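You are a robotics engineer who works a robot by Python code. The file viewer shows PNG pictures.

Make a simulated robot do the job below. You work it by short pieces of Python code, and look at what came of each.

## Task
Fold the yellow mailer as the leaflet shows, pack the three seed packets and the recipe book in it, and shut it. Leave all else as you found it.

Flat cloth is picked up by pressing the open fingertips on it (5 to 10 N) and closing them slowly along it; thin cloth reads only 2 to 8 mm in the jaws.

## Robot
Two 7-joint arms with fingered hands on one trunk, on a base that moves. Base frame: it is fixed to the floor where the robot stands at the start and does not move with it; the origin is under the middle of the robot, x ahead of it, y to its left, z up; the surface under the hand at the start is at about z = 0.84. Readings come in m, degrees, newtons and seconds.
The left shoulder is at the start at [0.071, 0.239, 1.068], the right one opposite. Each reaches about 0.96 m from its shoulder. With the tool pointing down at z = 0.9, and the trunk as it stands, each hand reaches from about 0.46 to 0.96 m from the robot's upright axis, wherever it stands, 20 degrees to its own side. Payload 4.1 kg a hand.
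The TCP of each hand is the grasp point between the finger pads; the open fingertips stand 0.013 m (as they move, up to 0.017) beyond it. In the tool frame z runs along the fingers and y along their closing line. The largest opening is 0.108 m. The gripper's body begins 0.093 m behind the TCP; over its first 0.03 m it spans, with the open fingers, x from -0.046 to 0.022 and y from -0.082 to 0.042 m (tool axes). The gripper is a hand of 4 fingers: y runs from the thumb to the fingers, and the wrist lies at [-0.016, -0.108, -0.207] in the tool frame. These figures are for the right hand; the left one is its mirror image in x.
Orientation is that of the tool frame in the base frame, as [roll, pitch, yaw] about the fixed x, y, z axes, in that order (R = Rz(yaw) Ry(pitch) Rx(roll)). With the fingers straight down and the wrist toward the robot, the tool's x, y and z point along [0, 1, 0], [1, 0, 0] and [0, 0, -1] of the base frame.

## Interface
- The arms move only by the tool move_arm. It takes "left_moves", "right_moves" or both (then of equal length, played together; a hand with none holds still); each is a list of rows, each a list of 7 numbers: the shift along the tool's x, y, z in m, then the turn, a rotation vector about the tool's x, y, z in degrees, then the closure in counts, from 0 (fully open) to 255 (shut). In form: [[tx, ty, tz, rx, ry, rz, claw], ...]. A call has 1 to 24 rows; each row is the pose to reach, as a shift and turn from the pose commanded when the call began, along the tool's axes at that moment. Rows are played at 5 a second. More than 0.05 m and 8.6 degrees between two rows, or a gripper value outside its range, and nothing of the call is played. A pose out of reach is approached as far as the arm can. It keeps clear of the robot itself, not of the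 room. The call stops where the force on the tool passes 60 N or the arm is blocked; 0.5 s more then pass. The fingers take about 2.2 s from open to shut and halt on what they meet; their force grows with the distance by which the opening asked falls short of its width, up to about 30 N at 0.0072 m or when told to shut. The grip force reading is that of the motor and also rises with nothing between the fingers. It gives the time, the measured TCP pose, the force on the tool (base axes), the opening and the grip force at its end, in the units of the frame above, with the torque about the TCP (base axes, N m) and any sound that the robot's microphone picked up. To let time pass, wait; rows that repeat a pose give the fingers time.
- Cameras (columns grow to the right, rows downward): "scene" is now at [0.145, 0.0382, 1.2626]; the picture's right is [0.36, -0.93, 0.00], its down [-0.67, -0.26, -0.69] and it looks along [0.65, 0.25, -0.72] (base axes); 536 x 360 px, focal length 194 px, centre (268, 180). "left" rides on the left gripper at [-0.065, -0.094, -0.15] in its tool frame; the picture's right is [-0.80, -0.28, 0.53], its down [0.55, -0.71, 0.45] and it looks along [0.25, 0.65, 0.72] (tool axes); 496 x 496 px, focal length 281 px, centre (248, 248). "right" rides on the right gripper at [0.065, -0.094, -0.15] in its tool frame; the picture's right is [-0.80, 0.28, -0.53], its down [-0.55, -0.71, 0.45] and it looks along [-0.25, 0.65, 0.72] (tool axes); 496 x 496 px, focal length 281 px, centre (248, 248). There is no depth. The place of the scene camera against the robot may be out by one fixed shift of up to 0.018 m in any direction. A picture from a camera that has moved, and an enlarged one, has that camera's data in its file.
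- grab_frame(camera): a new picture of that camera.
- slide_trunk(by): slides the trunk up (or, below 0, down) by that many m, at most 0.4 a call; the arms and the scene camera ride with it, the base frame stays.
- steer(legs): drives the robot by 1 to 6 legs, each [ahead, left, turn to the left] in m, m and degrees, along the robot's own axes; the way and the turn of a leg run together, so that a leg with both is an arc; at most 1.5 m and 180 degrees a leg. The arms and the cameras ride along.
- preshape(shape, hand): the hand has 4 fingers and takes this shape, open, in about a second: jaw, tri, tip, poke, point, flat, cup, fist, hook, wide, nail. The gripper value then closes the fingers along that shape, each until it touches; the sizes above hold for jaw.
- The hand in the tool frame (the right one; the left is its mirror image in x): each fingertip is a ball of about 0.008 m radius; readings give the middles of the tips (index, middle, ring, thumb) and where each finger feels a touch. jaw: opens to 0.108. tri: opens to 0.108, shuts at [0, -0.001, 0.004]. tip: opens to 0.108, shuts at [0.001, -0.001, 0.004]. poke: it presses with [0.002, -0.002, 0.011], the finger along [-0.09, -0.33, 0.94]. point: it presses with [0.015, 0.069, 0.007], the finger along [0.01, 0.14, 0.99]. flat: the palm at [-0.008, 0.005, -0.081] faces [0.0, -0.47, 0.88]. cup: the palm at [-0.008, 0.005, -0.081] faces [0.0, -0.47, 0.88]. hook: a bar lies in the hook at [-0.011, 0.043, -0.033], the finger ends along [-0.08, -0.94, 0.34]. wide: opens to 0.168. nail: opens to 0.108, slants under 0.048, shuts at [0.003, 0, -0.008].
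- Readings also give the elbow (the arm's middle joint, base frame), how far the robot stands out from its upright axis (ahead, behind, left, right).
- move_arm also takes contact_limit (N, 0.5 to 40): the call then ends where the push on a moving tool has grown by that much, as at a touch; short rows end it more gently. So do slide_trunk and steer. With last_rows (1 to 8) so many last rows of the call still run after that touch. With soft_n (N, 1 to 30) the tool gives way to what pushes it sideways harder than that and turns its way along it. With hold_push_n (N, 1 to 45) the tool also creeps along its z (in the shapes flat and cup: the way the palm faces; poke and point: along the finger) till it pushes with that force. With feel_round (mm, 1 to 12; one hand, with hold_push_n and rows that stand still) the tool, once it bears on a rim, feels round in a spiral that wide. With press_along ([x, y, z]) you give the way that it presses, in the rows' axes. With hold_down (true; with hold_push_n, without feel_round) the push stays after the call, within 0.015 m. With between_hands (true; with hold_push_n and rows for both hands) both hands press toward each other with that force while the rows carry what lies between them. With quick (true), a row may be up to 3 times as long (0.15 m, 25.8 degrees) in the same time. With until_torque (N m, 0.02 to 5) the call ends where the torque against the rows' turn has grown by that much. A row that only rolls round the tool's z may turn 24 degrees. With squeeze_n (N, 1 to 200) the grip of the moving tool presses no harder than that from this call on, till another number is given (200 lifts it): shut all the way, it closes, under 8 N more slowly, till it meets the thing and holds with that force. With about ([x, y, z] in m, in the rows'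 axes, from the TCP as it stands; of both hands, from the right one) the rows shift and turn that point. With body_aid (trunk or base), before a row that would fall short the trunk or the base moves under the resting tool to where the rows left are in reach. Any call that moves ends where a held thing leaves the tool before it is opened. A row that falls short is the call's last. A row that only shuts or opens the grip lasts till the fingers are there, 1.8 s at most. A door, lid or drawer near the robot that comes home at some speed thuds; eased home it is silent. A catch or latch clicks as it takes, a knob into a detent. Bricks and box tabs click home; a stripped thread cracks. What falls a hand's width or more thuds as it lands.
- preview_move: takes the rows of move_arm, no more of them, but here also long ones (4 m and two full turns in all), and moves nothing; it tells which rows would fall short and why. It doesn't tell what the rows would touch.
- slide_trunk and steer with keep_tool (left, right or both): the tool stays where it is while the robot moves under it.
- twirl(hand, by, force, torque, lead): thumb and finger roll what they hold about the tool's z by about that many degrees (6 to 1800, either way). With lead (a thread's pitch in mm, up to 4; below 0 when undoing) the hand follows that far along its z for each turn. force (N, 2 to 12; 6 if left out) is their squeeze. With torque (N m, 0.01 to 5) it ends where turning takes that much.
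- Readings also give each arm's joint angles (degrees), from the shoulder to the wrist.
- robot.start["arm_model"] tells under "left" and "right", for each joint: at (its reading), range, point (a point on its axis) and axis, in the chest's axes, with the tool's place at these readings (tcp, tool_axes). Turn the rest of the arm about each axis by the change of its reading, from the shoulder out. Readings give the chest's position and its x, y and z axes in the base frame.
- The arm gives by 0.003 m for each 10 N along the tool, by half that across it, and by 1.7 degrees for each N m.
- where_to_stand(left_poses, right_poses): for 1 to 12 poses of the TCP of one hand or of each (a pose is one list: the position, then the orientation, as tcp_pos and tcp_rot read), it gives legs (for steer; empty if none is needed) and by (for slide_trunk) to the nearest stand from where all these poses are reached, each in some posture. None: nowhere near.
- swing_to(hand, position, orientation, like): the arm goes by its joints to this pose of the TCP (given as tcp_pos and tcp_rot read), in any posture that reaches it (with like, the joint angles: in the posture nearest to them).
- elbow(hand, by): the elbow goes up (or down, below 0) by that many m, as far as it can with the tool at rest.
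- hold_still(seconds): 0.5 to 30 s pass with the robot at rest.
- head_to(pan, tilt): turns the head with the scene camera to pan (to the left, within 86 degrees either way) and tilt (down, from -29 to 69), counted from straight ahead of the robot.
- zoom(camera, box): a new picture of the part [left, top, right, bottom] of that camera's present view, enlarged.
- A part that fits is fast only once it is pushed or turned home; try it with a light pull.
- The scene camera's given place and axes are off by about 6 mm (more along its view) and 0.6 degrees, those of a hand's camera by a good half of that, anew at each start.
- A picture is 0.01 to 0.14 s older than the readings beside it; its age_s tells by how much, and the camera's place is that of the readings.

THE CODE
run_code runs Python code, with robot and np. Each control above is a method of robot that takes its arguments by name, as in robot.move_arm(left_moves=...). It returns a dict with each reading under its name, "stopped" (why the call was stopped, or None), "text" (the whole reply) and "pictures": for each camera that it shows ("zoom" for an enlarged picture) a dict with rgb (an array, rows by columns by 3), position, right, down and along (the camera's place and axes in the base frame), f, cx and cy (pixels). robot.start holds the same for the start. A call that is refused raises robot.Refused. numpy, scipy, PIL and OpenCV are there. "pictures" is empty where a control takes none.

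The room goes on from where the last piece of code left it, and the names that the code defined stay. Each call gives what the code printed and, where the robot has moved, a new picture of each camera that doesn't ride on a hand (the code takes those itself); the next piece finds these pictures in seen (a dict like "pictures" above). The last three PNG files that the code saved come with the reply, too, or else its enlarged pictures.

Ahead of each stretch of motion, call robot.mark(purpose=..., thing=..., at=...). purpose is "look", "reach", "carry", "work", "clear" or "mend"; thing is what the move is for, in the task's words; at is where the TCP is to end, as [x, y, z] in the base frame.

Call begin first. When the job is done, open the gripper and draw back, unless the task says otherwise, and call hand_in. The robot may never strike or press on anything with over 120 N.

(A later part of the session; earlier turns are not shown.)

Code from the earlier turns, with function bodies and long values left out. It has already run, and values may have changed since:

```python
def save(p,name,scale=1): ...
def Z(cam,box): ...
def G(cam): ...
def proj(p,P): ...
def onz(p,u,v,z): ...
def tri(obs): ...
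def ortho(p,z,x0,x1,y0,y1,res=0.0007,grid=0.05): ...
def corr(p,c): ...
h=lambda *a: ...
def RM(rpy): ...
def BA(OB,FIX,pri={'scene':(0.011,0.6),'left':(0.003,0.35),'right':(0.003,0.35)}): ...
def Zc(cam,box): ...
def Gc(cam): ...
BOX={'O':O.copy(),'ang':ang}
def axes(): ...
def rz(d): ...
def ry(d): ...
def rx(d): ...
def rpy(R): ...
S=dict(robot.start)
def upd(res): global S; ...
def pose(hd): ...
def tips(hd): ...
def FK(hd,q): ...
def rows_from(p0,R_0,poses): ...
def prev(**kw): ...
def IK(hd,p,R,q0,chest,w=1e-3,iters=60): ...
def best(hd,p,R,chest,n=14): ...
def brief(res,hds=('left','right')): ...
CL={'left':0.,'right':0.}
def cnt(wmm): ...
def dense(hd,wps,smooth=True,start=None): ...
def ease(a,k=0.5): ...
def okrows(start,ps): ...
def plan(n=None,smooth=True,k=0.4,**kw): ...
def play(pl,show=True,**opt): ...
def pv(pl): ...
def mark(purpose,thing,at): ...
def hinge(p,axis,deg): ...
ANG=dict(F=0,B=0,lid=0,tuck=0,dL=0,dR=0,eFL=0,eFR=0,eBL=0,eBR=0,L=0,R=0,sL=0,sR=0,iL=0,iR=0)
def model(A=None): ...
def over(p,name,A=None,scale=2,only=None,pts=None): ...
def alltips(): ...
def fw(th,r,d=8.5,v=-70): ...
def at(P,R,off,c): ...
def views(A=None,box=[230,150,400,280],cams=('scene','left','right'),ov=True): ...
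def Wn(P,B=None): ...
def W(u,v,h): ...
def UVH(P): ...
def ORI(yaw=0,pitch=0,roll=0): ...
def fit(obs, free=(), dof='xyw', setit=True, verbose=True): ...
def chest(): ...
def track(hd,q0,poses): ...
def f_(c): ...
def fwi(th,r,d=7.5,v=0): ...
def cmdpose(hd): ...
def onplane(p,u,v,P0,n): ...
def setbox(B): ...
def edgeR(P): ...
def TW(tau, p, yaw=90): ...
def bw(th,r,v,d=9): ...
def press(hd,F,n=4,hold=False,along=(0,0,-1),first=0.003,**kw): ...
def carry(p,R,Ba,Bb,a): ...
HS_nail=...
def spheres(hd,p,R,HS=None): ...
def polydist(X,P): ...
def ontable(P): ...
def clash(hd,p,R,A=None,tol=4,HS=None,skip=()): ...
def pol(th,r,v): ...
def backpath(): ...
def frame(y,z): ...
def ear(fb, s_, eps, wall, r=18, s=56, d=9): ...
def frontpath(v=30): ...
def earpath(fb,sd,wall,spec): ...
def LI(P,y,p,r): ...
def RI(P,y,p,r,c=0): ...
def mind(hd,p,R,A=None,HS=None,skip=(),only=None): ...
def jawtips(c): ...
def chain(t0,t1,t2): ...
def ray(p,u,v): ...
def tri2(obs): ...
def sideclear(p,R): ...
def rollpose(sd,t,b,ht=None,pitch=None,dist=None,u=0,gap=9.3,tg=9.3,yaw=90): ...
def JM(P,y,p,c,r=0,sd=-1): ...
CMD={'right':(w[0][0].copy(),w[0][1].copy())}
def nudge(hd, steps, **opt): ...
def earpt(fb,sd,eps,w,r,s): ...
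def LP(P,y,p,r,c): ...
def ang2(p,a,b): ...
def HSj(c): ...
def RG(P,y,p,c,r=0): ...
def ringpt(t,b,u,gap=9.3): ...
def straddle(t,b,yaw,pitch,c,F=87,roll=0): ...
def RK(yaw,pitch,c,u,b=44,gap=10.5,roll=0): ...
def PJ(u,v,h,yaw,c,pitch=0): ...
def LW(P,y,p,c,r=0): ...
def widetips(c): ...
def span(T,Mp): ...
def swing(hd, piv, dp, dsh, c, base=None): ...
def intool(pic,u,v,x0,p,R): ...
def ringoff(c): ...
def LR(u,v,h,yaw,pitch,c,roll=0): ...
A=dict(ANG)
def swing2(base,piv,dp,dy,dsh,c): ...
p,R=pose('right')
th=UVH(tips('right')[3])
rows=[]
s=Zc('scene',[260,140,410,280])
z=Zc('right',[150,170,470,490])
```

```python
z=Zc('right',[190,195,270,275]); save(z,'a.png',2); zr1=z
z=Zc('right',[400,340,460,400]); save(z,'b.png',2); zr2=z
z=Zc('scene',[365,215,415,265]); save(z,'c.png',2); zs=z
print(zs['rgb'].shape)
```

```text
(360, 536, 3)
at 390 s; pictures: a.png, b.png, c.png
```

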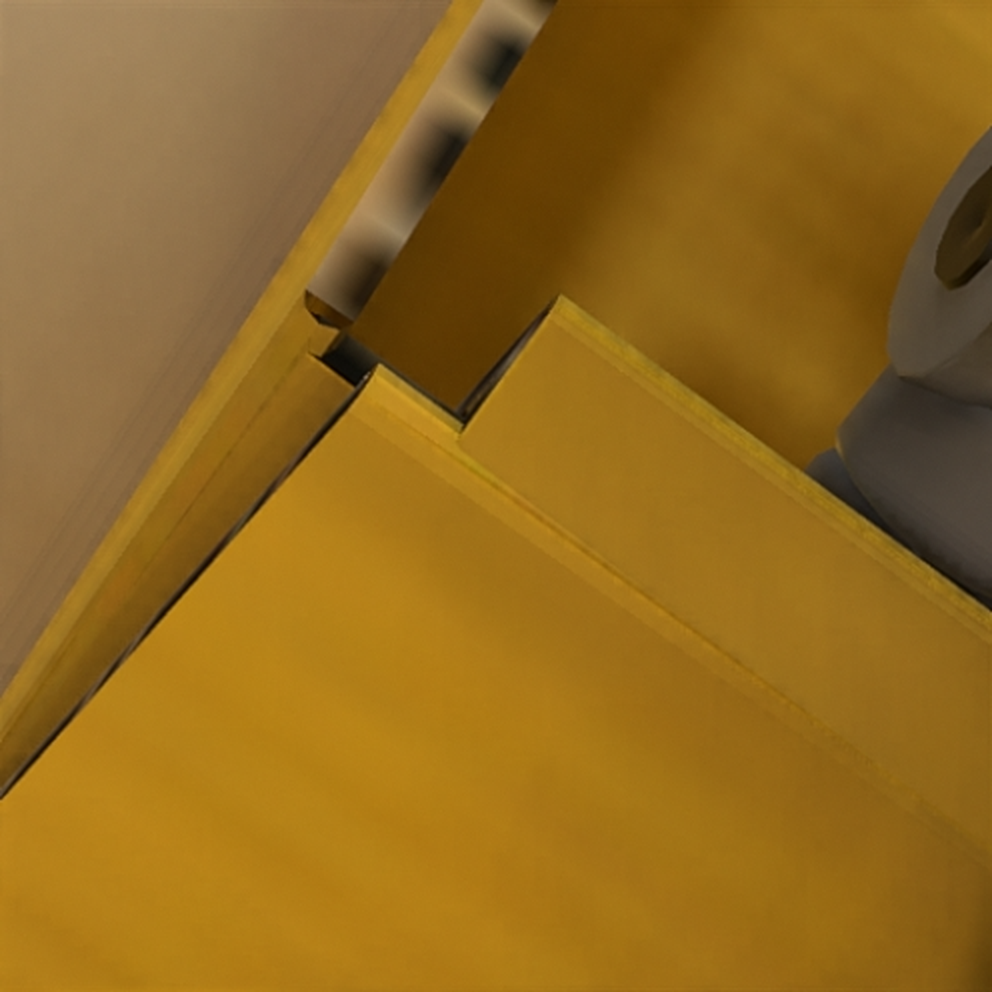

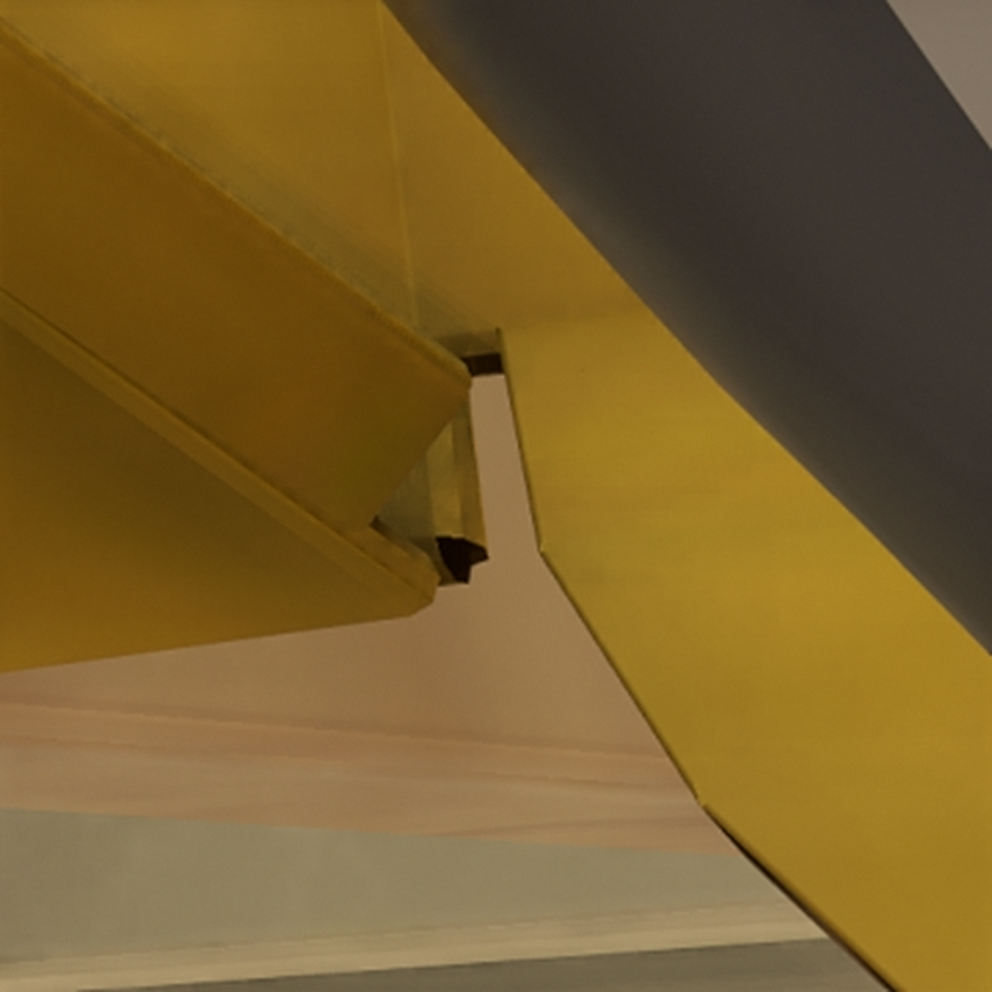

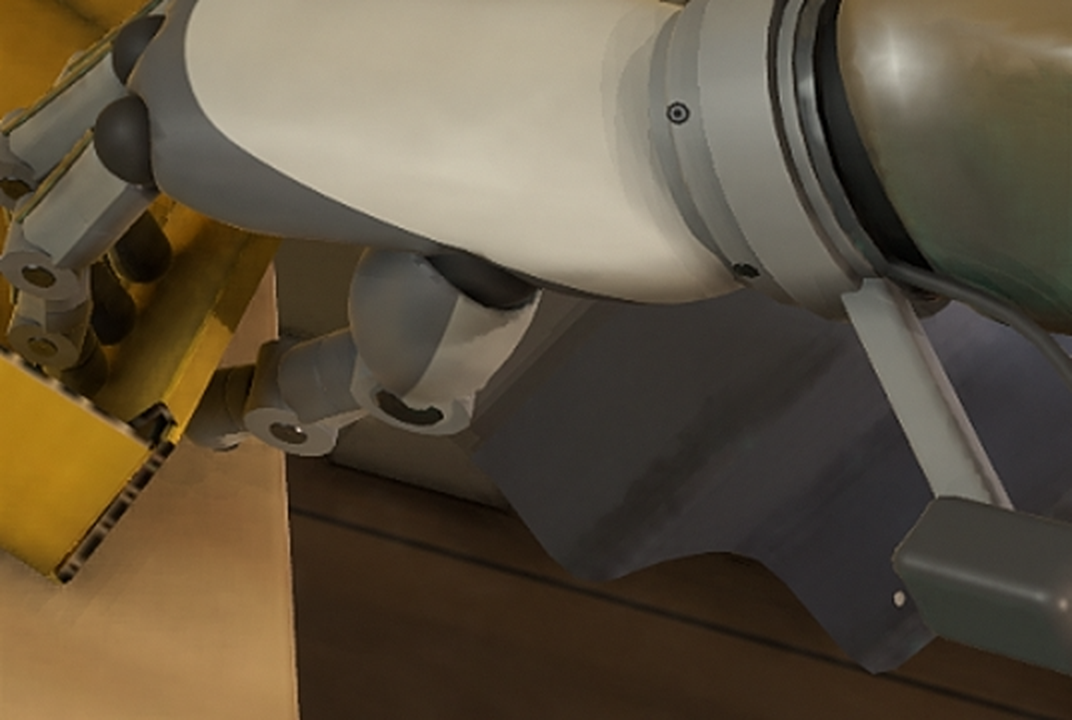

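```python
def onu(pic,u,v,u0,ax=0):
    o=UVH(np.array(pic['position'])); d=BOX['R'].T@ray(pic,u/2,v/2); k=(u0-o[ax])/d[ax]; return o+k*d
def spine(pic,a,b,u0):
    A_,B_=onu(pic,*a,u0),onu(pic,*b,u0); D=B_-A_; print(np.round(A_,1),np.round(B_,1),'len',round(np.hypot(D[1],D[2]),1),'bend from vertical',round(np.degrees(np.arctan2(abs(D[1]),D[2]))))
print(UVH(np.array(zr1['position'])))
spine(zr2,(372,524),(468,380),74.5)
for u0 in (-74.5,-78): spine(zr1,(460,432),(560,296),u0)
# by the outer wall's plane
for pic,pts in ((zr1,[(378,366),(460,432),(992,850)]),(zr2,[(436,590),(372,524),(0,290)])):
    print([np.round(onu(pic,*q,-118.5,1),1).tolist() for q in pts])
```

```text
[ -99.5648 -212.8387  180.6583]
[  74.5 -120.7   75. ] [  74.5 -115.7   79.4] len 6.6 bend from vertical 49
[-74.5 -96.1  54.3] [-74.5 -91.3  61.3] len 8.5 bend from vertical 34
[ -78.  -112.4   71.9] [ -78.  -108.3   78. ] len 7.3 bend from vertical 34
[[-83.5, -118.5, 79.0], [-79.3, -118.5, 78.5], [-50.0, -118.5, 75.8]]
[[84.1, -118.5, 71.4], [78.6, -118.5, 72.5], [58.0, -118.5, 71.7]]
at 390 s; pictures: none, as the robot has not moved
```

```python
r=nudge('right',[(0,-0.5,0,255),(0,-1,0,255),(0,-1.5,-0.5,255),(0,-2,-1,255)]+[(0,-2,-1,255)]*5,squeeze_n=20)
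def ridge():
    global zr1,zr2
    zr1=Zc('right',[190,195,270,275]); save(zr1,'a.png',2)
    zr2=Zc('right',[390,330,470,410]); save(zr2,'b.png',2)
    save(Zc('scene',[340,205,390,255]),'c.png',2)
ridge()
```

```text
t 392.3 stopped: None
right uvh [ -39.5 -113.3   30.8] rpy [179.5, -0.3, 162.2] F [1.9, 0.8, 1.4] T [0.01, 0.01, -0.05] w 0.0127 g 20.1 q [79, 61, -124, 104, -7, 6, 78]
   tips [[-48.4, -100.5, 26.9], [-30.0, -101.7, 27.9], [-11.1, -102.7, 32.5], [-40.8, -125.0, 28.9]]
  > left_mean force: [-0.13, -0.54, 0.39]
  > left_touch: [-, [0.0165, 0.0735, -0.0134], [0.0217, 0.0707, -0.0108], [0.0016, -0.0465, -0.0304]]
  > right_mean force: [1.3, 0.67, 1.8]
  > right_touch: [[0.0081, 0.0069, 0.0039], [-0.0088, 0.0059, 0.003], [-0.027, 0.0054, -0.0004], [0.0013, -0.0053, 0.0017]]
  > right joints allow a turn about the tool's z of: [150.0, -300.0]
  > stops so far: 1
at 392 s; pictures: scene, a.png, b.png, c.png
```

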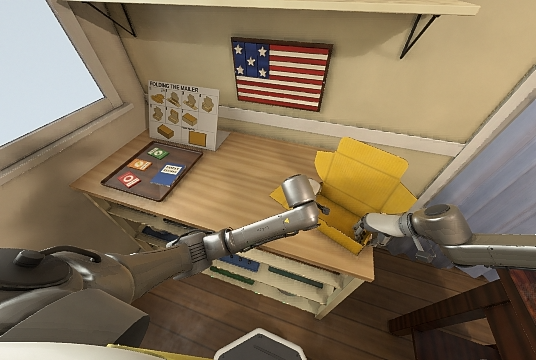

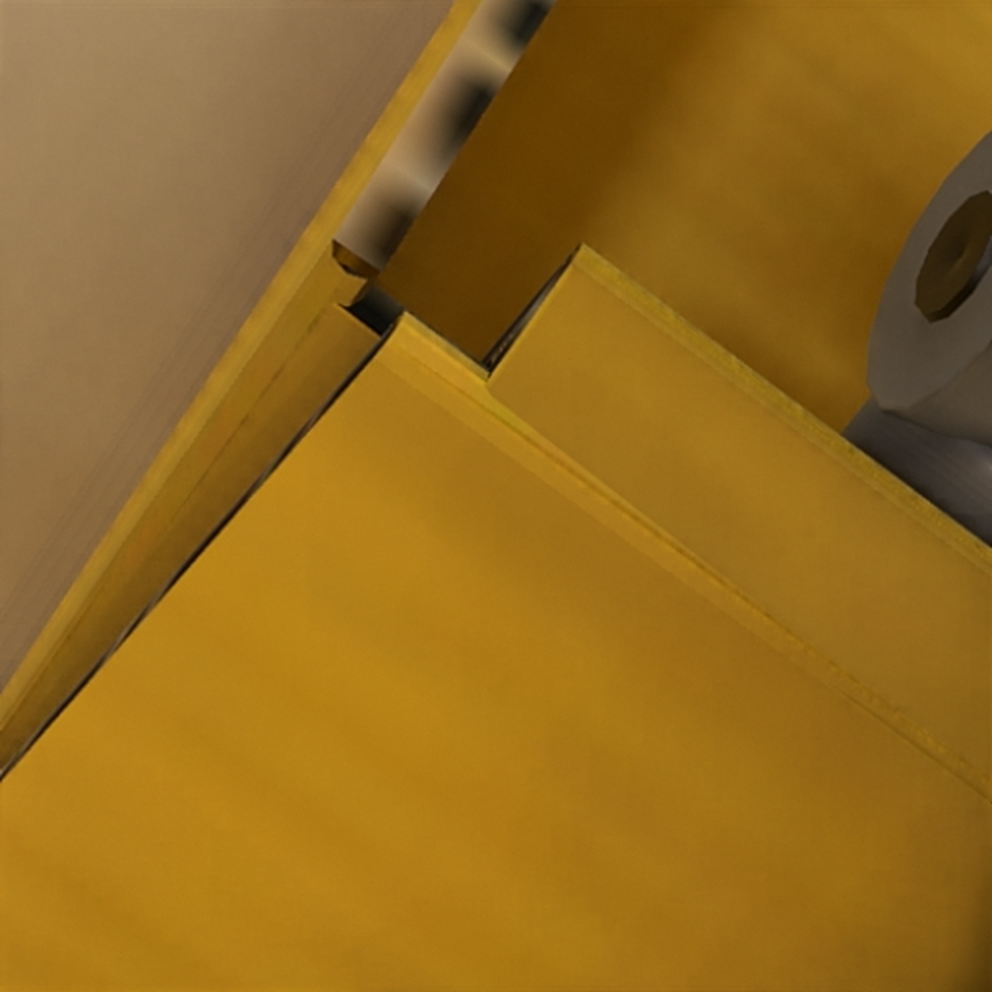

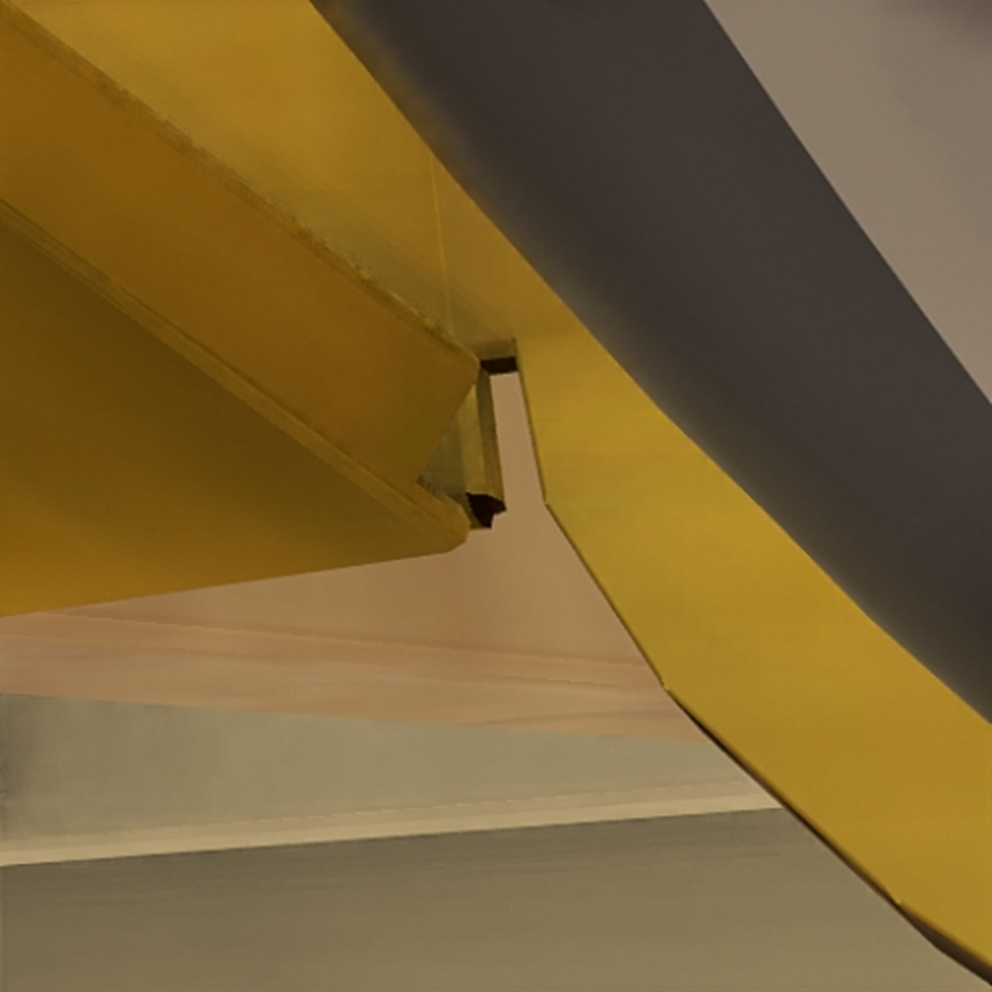

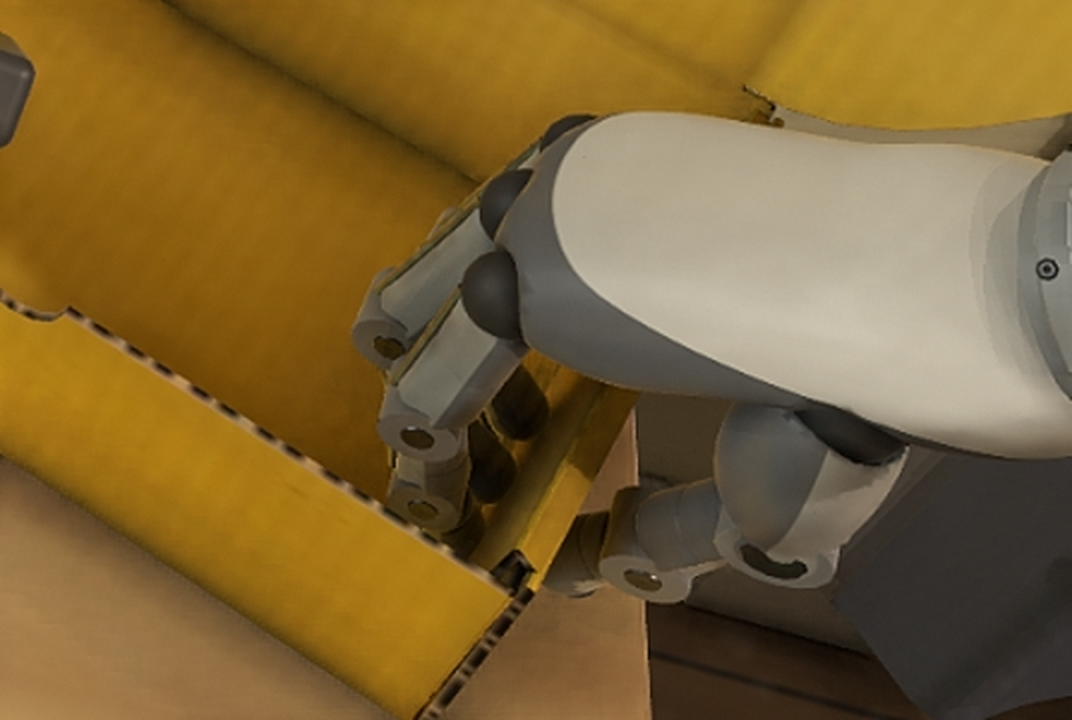

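```python
p,R=pose('left'); c=CL['left']
w=[(p+BOX['R']@np.array(d)/1000,R,c) for d in ((-4,0,10),(-9,0,28),(-14,0,50),(-18,0,72))]
mark('clear','back-left ear of the mailer',w[-1][0])
r=play(plan(left=w,n=5))
r=upd(robot.preshape(shape='point',hand='left')); CL['left']=0; print(S['left_fingertips'])
B0={'O':BOX['O'].copy(),'R':BOX['R'].copy()}; B1={'O':np.array([0.600,0.0,0.8415]),'R':np.eye(3)}
pR,RR=pose('right'); pR=pR+np.array([0,0,0.0005])
BOX.update(B1); BOX['ang']=0.0
PT=np.array([-15,69,0])/1000
def LPT(u,v,h,yaw,pitch,roll=0): return at(W(u,v,h),ORI(yaw,pitch,roll),PT,0)
hov=LPT(40,-112.5,104,-65,13)
wl=[LPT(25,0,150,-30,10),LPT(36,-85,125,-58,13),hov]
wr=[(*carry(pR,RR,B0,B1,a),255) for a in (0.33,0.67,1)]
pl=plan(left=wl,right=wr); pv(pl)
for i in range(0,len(pl['left']),2):
    a=ease((i+1)/len(pl['left']),0.4); Bi={'O':B0['O']+(B1['O']-B0['O'])*a,'R':rz((0-rpy(B0['R'])[2])*a)@B0['R']}
    BOX.update(Bi); L_=spheres('left',*pl['left'][i][:2],HS_nail[2:]); R_=spheres('right',*pl['right'][i][:2],HSj(240))
    print(i,np.round(UVH(pl['left'][i][0]+pl['left'][i][1]@PT)),mind('left',*pl['left'][i][:2],HS=HS_nail[2:]),round(min(np.linalg.norm(x[1]-y[1])-x[2]-y[2] for x in L_ for y in R_)))
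BOX.update(B0); BOX['ang']=np.radians(rpy(B0['R'])[2])
V=views(ANG,[260,140,410,280])
```

```text
t 393.4 stopped: stopped in row 3 (left hand): the held thing left the tool; the commanded pose is now the measured one
left uvh [-37.4 104.   65.1] rpy [175.1, -0.3, 79.9] F [0.3, -0.3, -0.6] T [0.01, 0.0, -0.04] w 0.1156 g 0.1 q [28, 14, -44, 107, 0, -85, 45]
   tips [[28.0, 103.4, 68.6], [25.6, 120.9, 68.7], [24.6, 141.2, 72.5], [-103.6, 103.0, 58.9]]
  > left_touch: [-, [0.0153, 0.0733, -0.0081], [0.024, 0.0641, -0.0033], -]
  > right_touch: [[0.0087, 0.0065, 0.0039], [-0.0086, 0.0056, 0.0034], [-0.0278, 0.0054, -0.0001], [0.0008, -0.0052, 0.0016]]
  > left joints allow a turn about the tool's z of: [240.0, -60.0]
  > stops so far: 1
  > stopped in row 3 (left hand): the held thing left the tool; the commanded pose is now the measured one
[[-0.0161, 0.0722, -0.0028], [0.0114, -0.008, -0.0581], [0.0277, -0.0119, -0.0604], [-0.0112, 0.037, -0.029]]
rows 9
every row is in reach
left fingertips at the last pose, as now bent (base frame): [[0.639, -0.113, 0.947], [0.625, -0.021, 0.986], [0.637, -0.01, 0.988], [0.626, -0.076, 0.967]]
right fingertips at the last pose, as now bent (base frame): [[0.551, -0.104, 0.869], [0.568, -0.104, 0.871], [0.587, -0.104, 0.874], [0.559, -0.124, 0.871]]
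0 [22. 91. 96.] (np.float64(40.89032211650065), 'ixtip/eBL') 153
2 [  5.  64. 145.] (np.float64(78.74082466341231), 'ixtip/lid') 152
4 [ 16.  14. 146.] (np.float64(62.885670614439235), 'ixtip/lid') 108
6 [ 35. -57. 130.] (np.float64(37.90131875692066), 'rgPIP/lid') 51
8 [  40. -112.  104.] (np.float64(15.103953657694237), 'ixtip/iR') 27
at 395 s; pictures: scene, a.png, b.png, c.png
```

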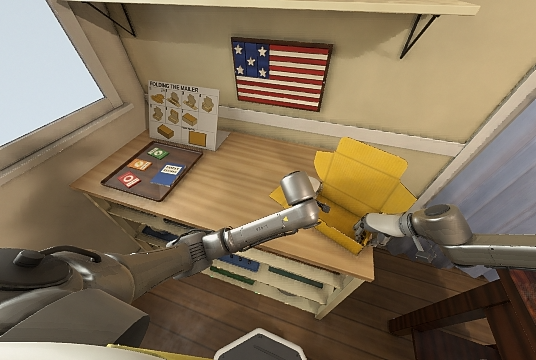

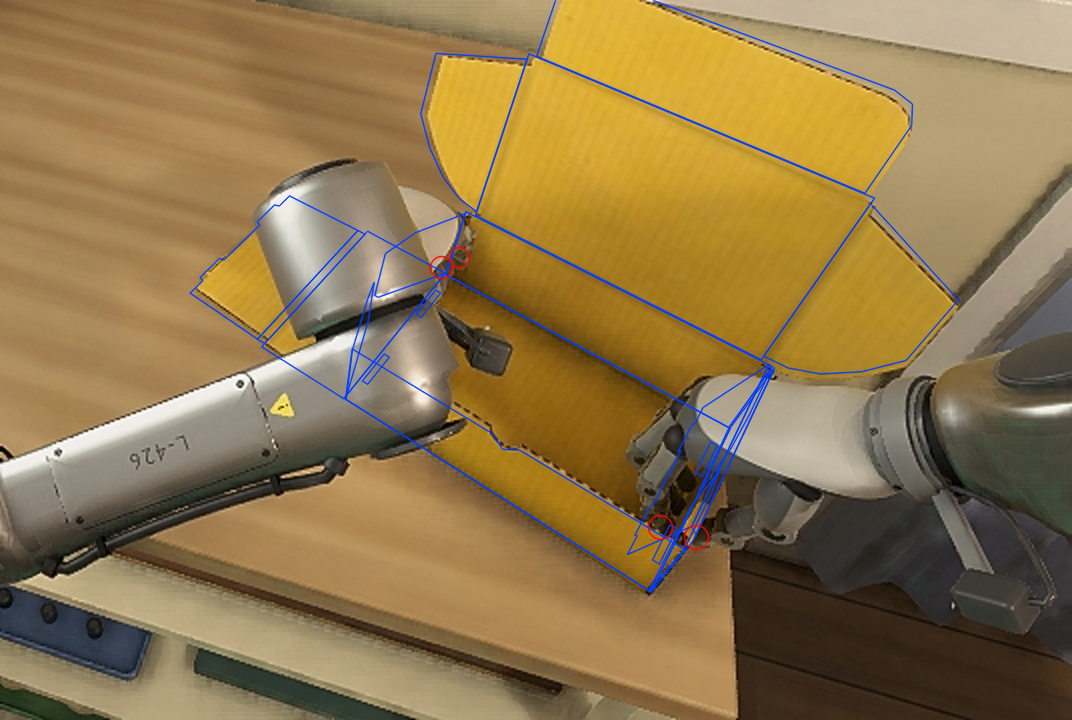

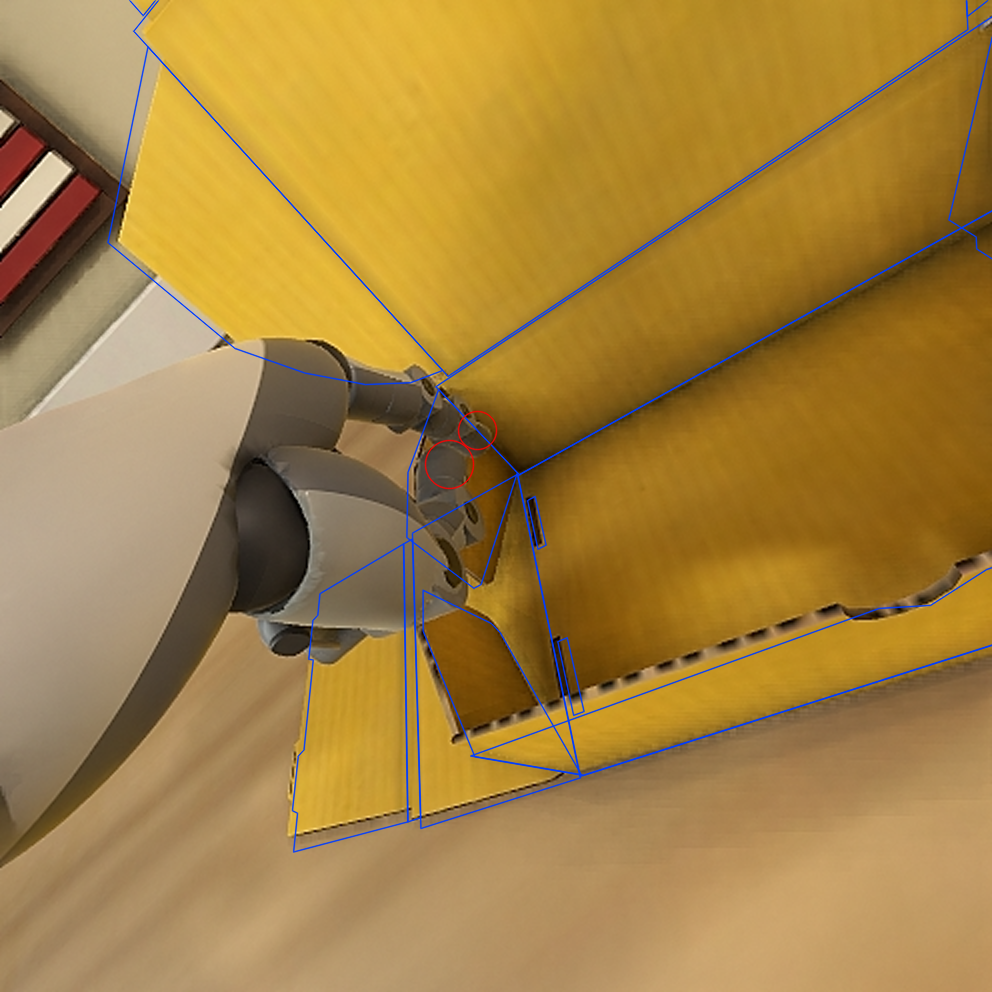

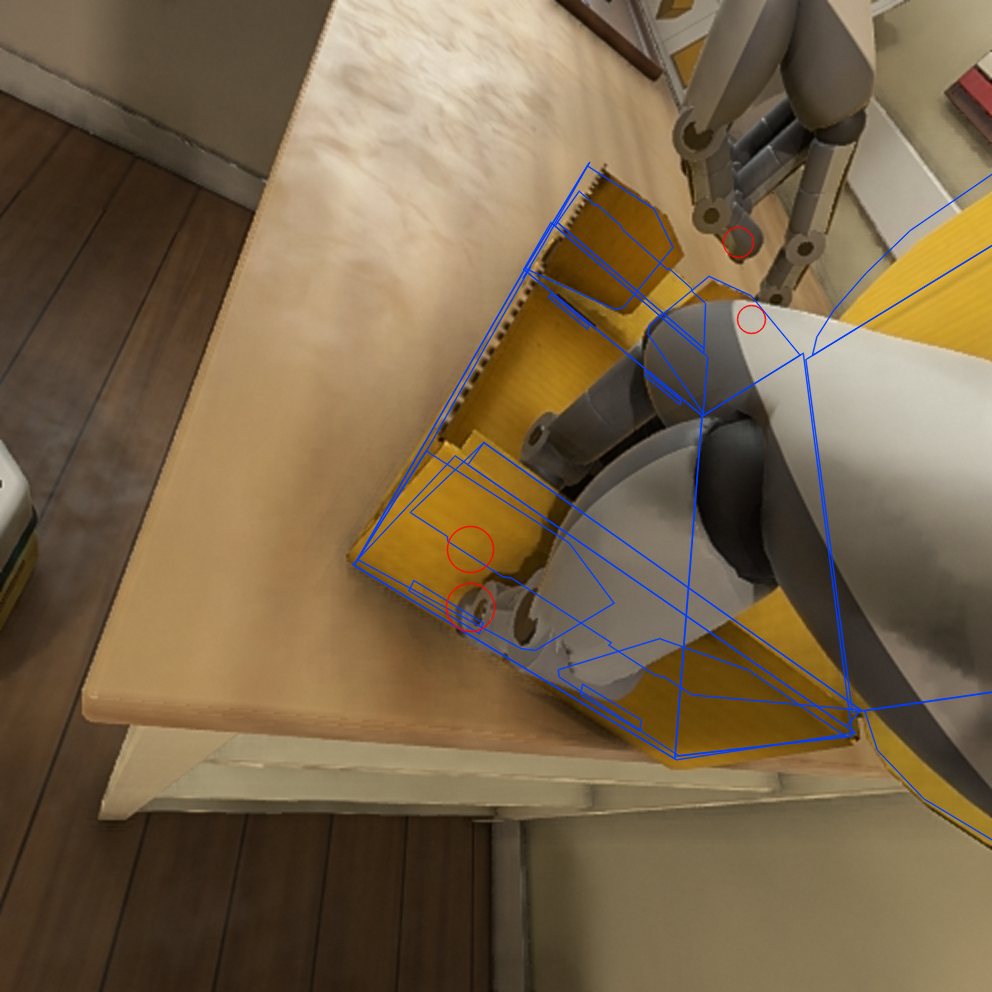

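```python
mark('carry','mailer',wr[-1][0])
r=play(pl); CMD['right']=pl['right'][-1][:2]; CMD['left']=pl['left'][-1][:2]
BOX.update(B1); BOX['ang']=0.0; ANG.update(F=88,B=87,sR=45,iR=131,eBL=68)
print(S['left_fingertips'])
V=views(ANG,[240,125,400,275])
```

```text
t 397.6 stopped: None
left uvh [-3.6 38.4 88.3] rpy [166.8, -0.1, 25.1] F [-0.5, 0.1, 0.3] T [0.0, -0.05, 0.0] w 0.0002 g 0.0 q [39, 24, -46, 103, 49, -57, -3]
   tips [[31.4, -20.3, 103.5], [-10.5, 61.7, 146.0], [-1.0, 75.7, 151.4], [6.5, 11.4, 124.1]]
right uvh [-43.3 -46.   30.9] rpy [179.5, -0.5, -179.9] F [0.1, 0.3, 0.0] T [0.04, -0.03, -0.03] w 0.0092 g 20.2 q [84, 49, -126, 94, -7, 19, 74]
   tips [[-56.0, -38.7, 27.1], [-37.1, -34.3, 29.3], [-19.1, -30.7, 31.8], [-40.9, -55.7, 28.8]]
  > right_touch: [[0.0098, 0.006, 0.0038], [-0.0085, 0.0024, 0.0017], [-0.0269, 0.0012, -0.0008], [0.0, -0.0054, 0.0027]]
  > left joints allow a turn about the tool's z of: [180.0, -90.0]
  > right joints allow a turn about the tool's z of: [170.0, -90.0]
  > stops so far: 1
[[-0.0147, 0.0685, 0.0004], [0.011, -0.008, -0.0611], [0.0275, -0.0103, -0.0672], [-0.0111, 0.0341, -0.0288]]
at 398 s; pictures: scene, a.png, b.png, c.png
```

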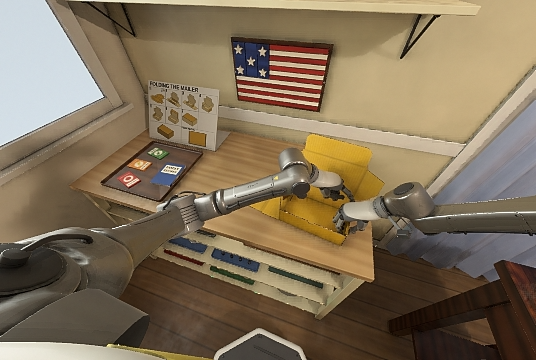

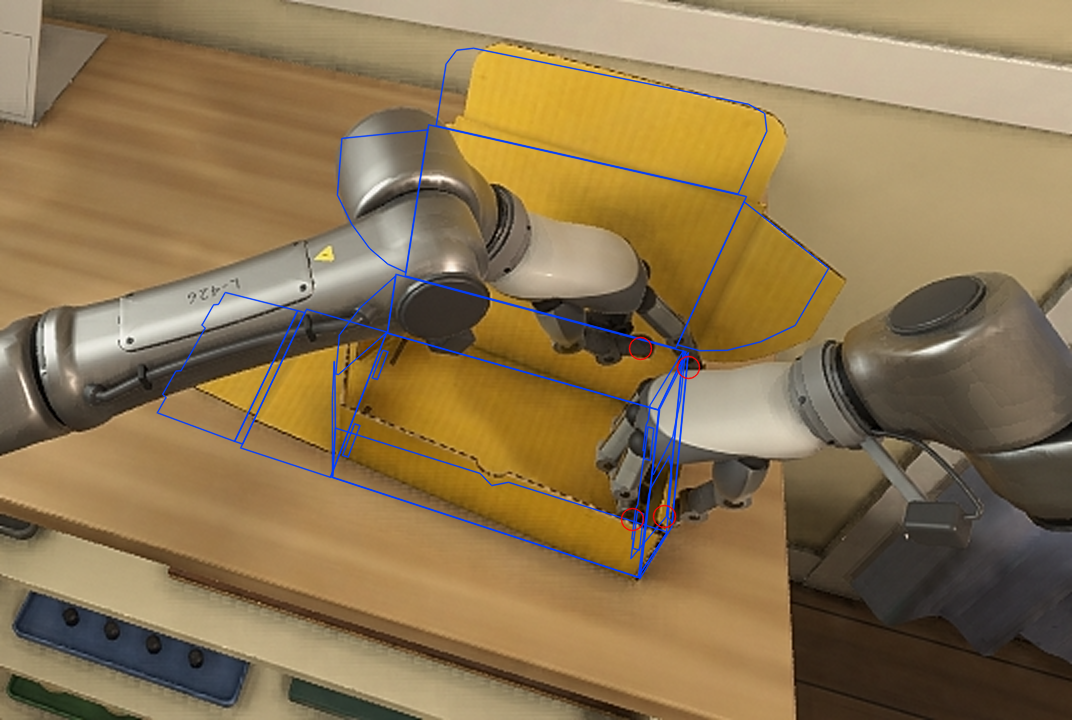

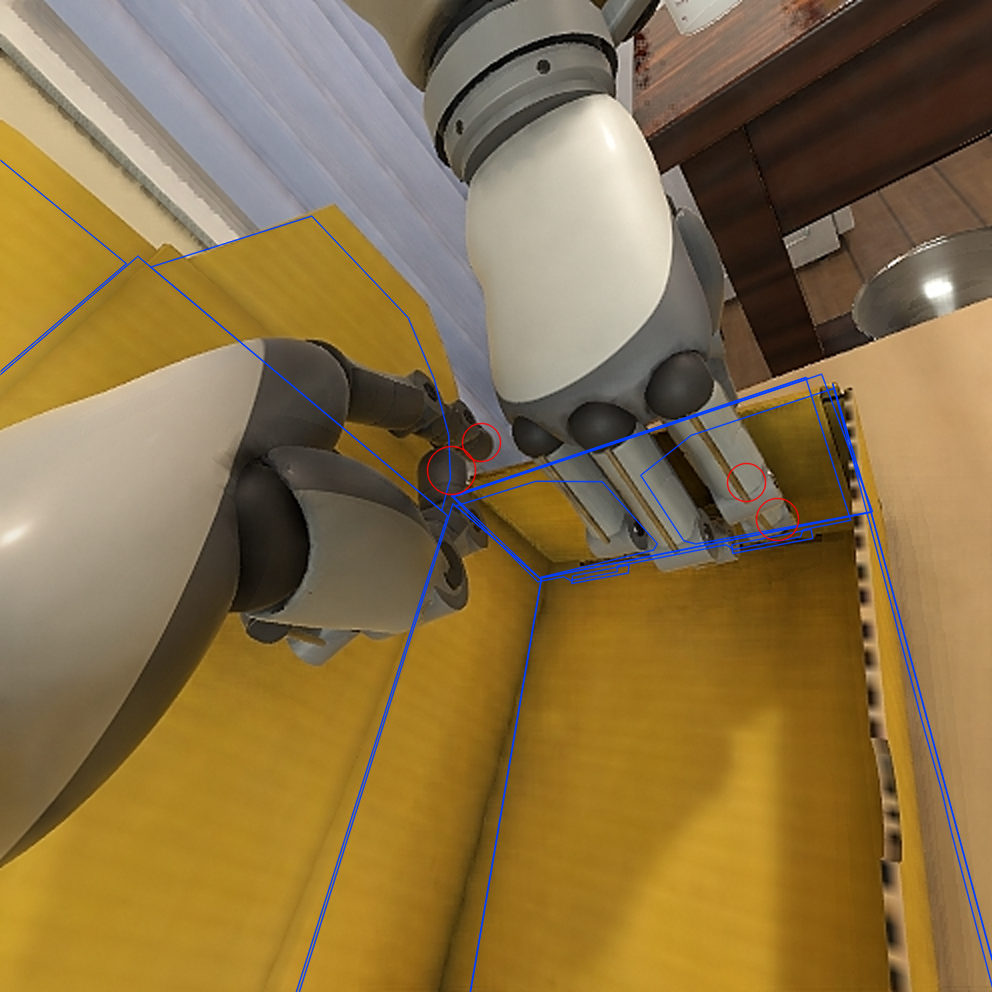

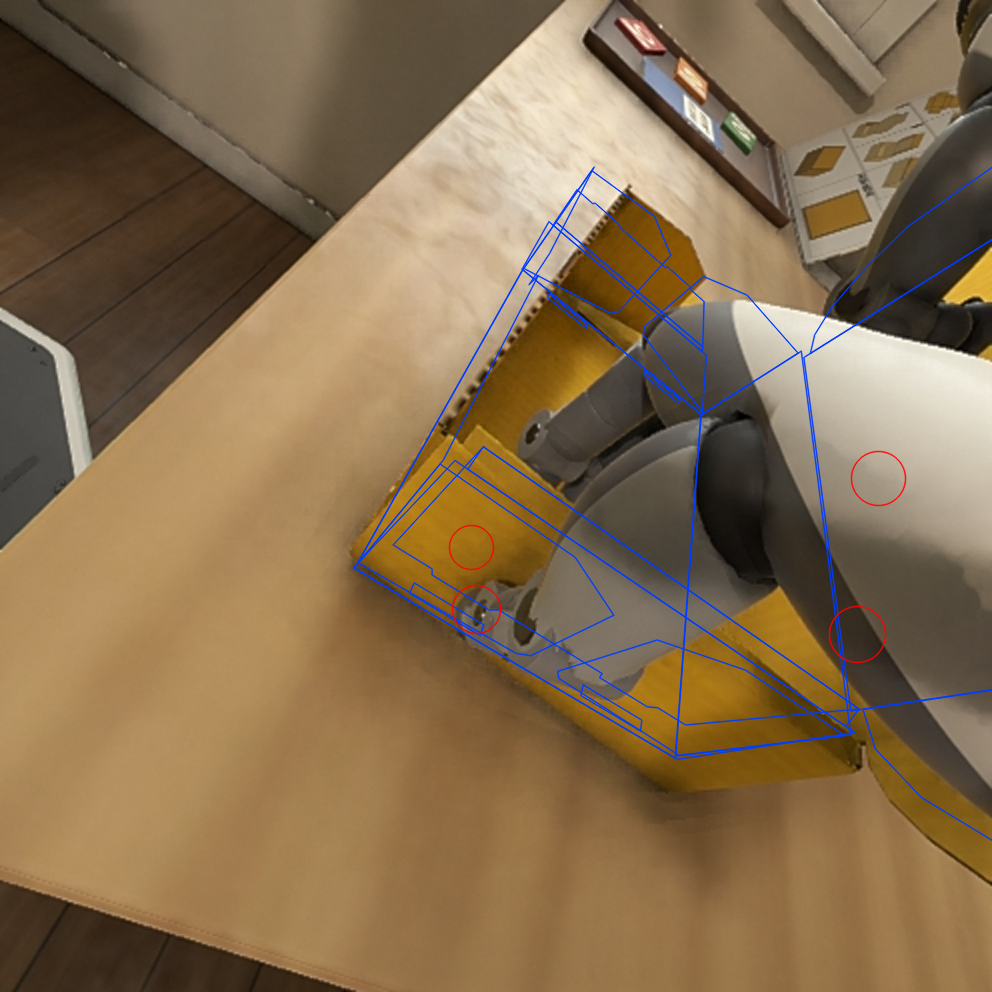

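```python
s=V['scene']; l=V['left']
obs=[(s,845,279,'dR',5),(s,768,211,'lid',1),(s,640,578,'base',0),(s,510,475,'F',2),(s,476,461,'F',4),(s,342,404,'F',5),(s,458,122,'lid',2)]
fit(obs,free=('F','B'),dof='xyw'); brief(S)
over(s,'a.png',ANG,pts=alltips())
z=Zc('left',[220,180,440,400]); over(z,'b.png',ANG,pts=tips('left')[:1]); save(z,'c.png',2)
```

```text
O [ 0.6106 -0.0063  0.8415] rpy [ 0.      0.     -5.4383] {'F': np.float64(86.1), 'B': np.float64(88.7)} res [7. 3. 2. 3. 5. 3. 6.]
t 397.6 stopped: None
left uvh [ 17.2 -37.9  88.3] rpy [166.8, -0.1, 25.1] F [-0.5, 0.1, 0.3] T [0.0, -0.05, 0.0] w 0.0002 g 0.0 q [39, 24, -46, 103, 49, -57, -3]
   tips [[38.5, -102.9, 103.5], [15.6, -13.7, 146.0], [27.9, -2.2, 151.4], [21.2, -66.5, 124.1]]
right uvh [ -40.  -111.6   30.9] rpy [179.5, -0.5, -179.9] F [0.1, 0.3, 0.0] T [0.04, -0.03, -0.03] w 0.0092 g 20.2 q [84, 49, -126, 94, -7, 19, 74]
   tips [[-50.8, -101.8, 27.1], [-31.4, -101.6, 29.3], [-13.0, -102.0, 31.8], [-39.8, -121.6, 28.8]]
  > right_touch: [[0.0098, 0.006, 0.0038], [-0.0085, 0.0024, 0.0017], [-0.0269, 0.0012, -0.0008], [0.0, -0.0054, 0.0027]]
  > left joints allow a turn about the tool's z of: [180.0, -90.0]
  > right joints allow a turn about the tool's z of: [170.0, -90.0]
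  > stops so far: 1
at 398 s; pictures: a.png, b.png, c.png
```

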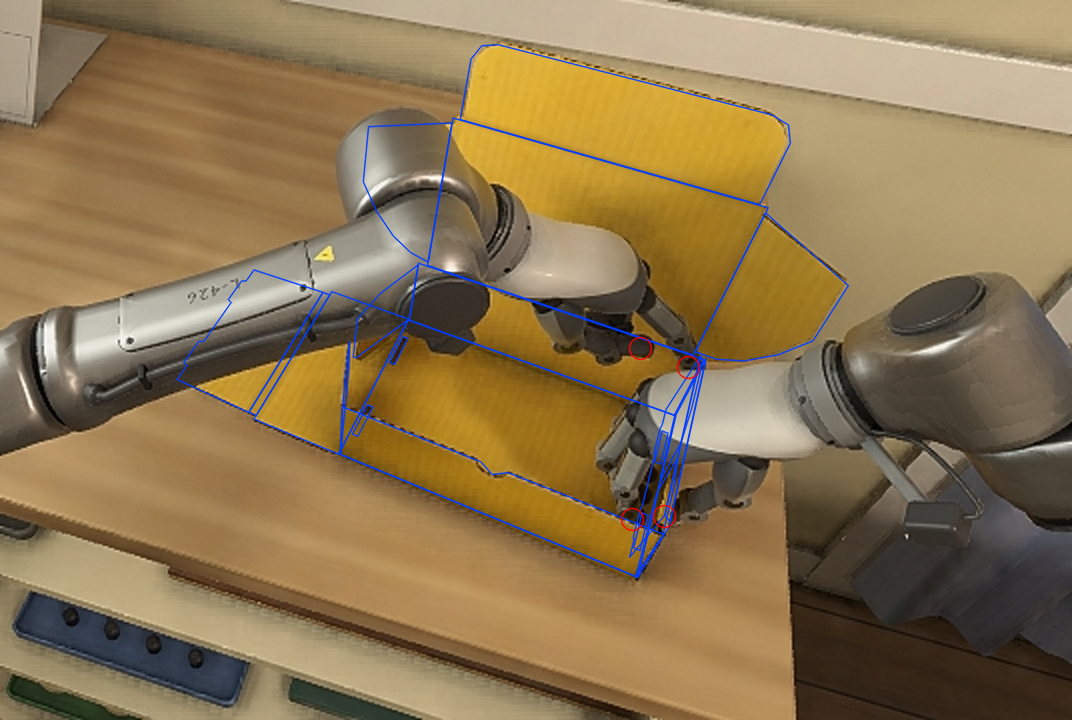

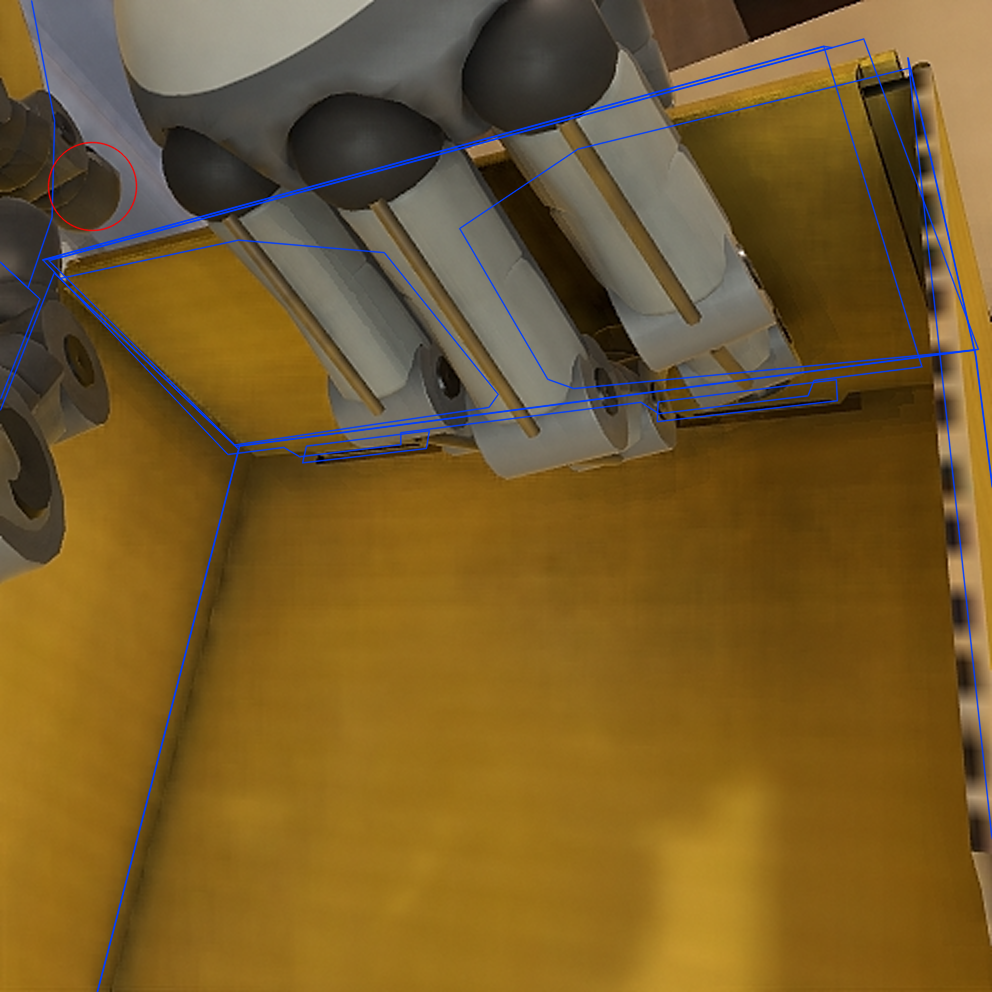

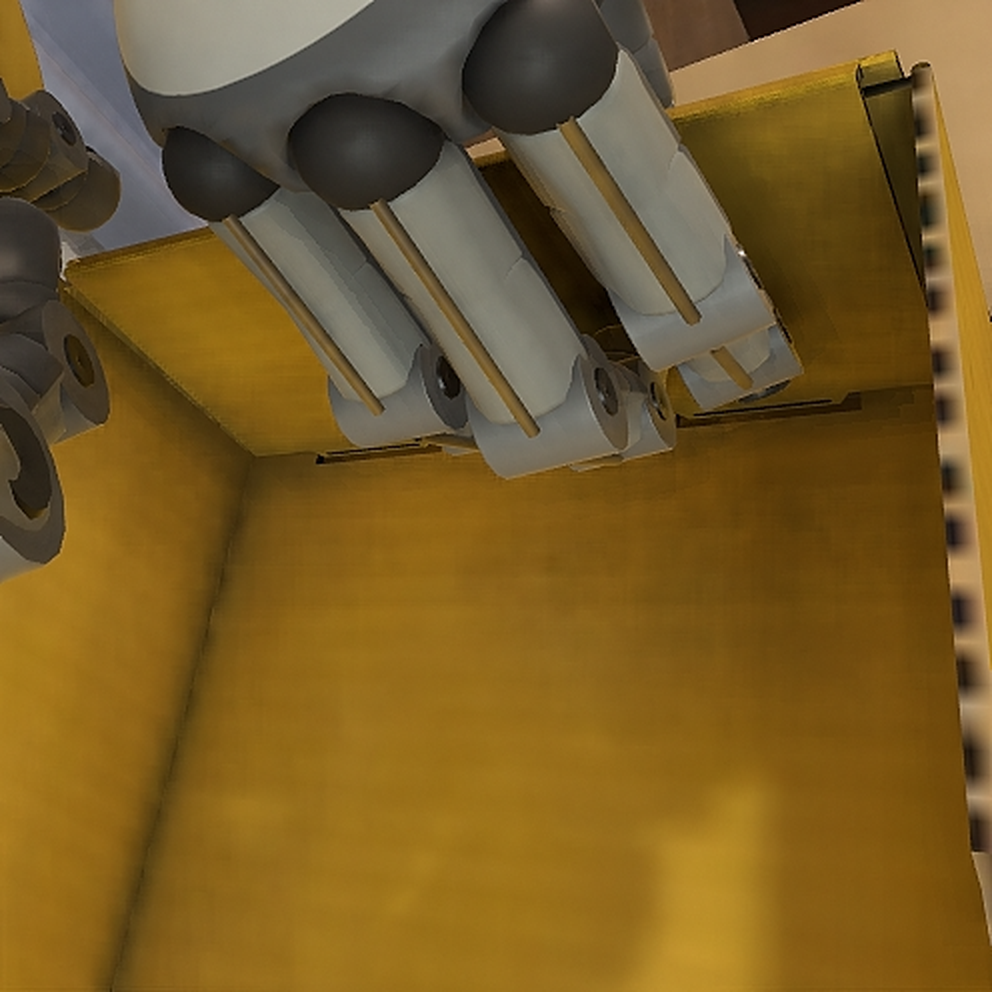

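```python
PT=np.array(S['left_fingertips'][0])
y0=-65+5.4
w=[LPT(42,-112,97,y0,13)]; t=LPT(42,-112,80,y0,13)
mark('work','top of the right inner wall',t[0])
r=play(plan(left=w,n=2),show=False)
r=play(plan(left=[t],n=5),contact_limit=3)
r=press('left',15,n=6,hold=True,first=0.002)
z=Zc('left',[220,180,440,400]); save(z,'c.png',2)
save(Zc('right',[200,175,280,255]),'a.png',2)
```

```text
t 400.4 stopped: stopped in row 5 (left hand): the force on the tool changed by as much as was asked; the commanded pose now lies on the row's line, as far along as the tool got
left uvh [ 21.2 -46.3  67.1] rpy [166.8, 0.1, 25.0] F [-0.5, -0.5, 1.8] T [-0.1, -0.04, -0.02] w 0.1036 g 0.0 q [39, 22, -47, 100, 48, -55, -4]
   tips [[43.2, -111.5, 83.8], [19.7, -21.9, 124.7], [32.1, -10.4, 130.1], [25.1, -74.9, 102.9]]
  > left_touch: [[-0.015, 0.0674, 0.0048], -, -, -]
  > right_touch: [[0.0087, 0.0057, 0.0039], [-0.0091, 0.0045, 0.0033], [-0.0273, 0.0024, -0.0009], [0.0002, -0.0052, 0.0022]]
  > left joints allow a turn about the tool's z of: [180.0, -80.0]
  > stops so far: 1
  > stopped in row 5 (left hand): the force on the tool changed by as much as was asked; the commanded pose now lies on the row's line, as far along as the tool got
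t 402.1 stopped: None
left uvh [ 21.6 -49.1  58.7] rpy [165.6, 0.1, 24.7] F [-1.3, -2.2, 12.0] T [-0.73, -0.18, -0.08] w 0.0 g 0.0 q [38, 22, -47, 99, 49, -53, -6]
   tips [[44.0, -118.9, 79.0], [19.7, -23.7, 115.9], [32.1, -12.1, 121.2], [25.1, -77.0, 95.1]]
  > left_mean force: [-0.81, -0.61, 9.31]
  > left_still pressing with: 15
  > left_touch: [[-0.0151, 0.0697, 0.0007], -, -, -]
  > right_mean force: [1.39, -0.11, -0.13]
  > right_touch: [[0.0094, 0.0058, 0.0042], [-0.0092, 0.0035, 0.0023], [-0.0269, 0.002, -0.0011], [0.0, -0.0059, 0.0024]]
  > left joints allow a turn about the tool's z of: [180.0, -80.0]
  > stops so far: 1
at 402 s; pictures: scene, c.png, a.png
```

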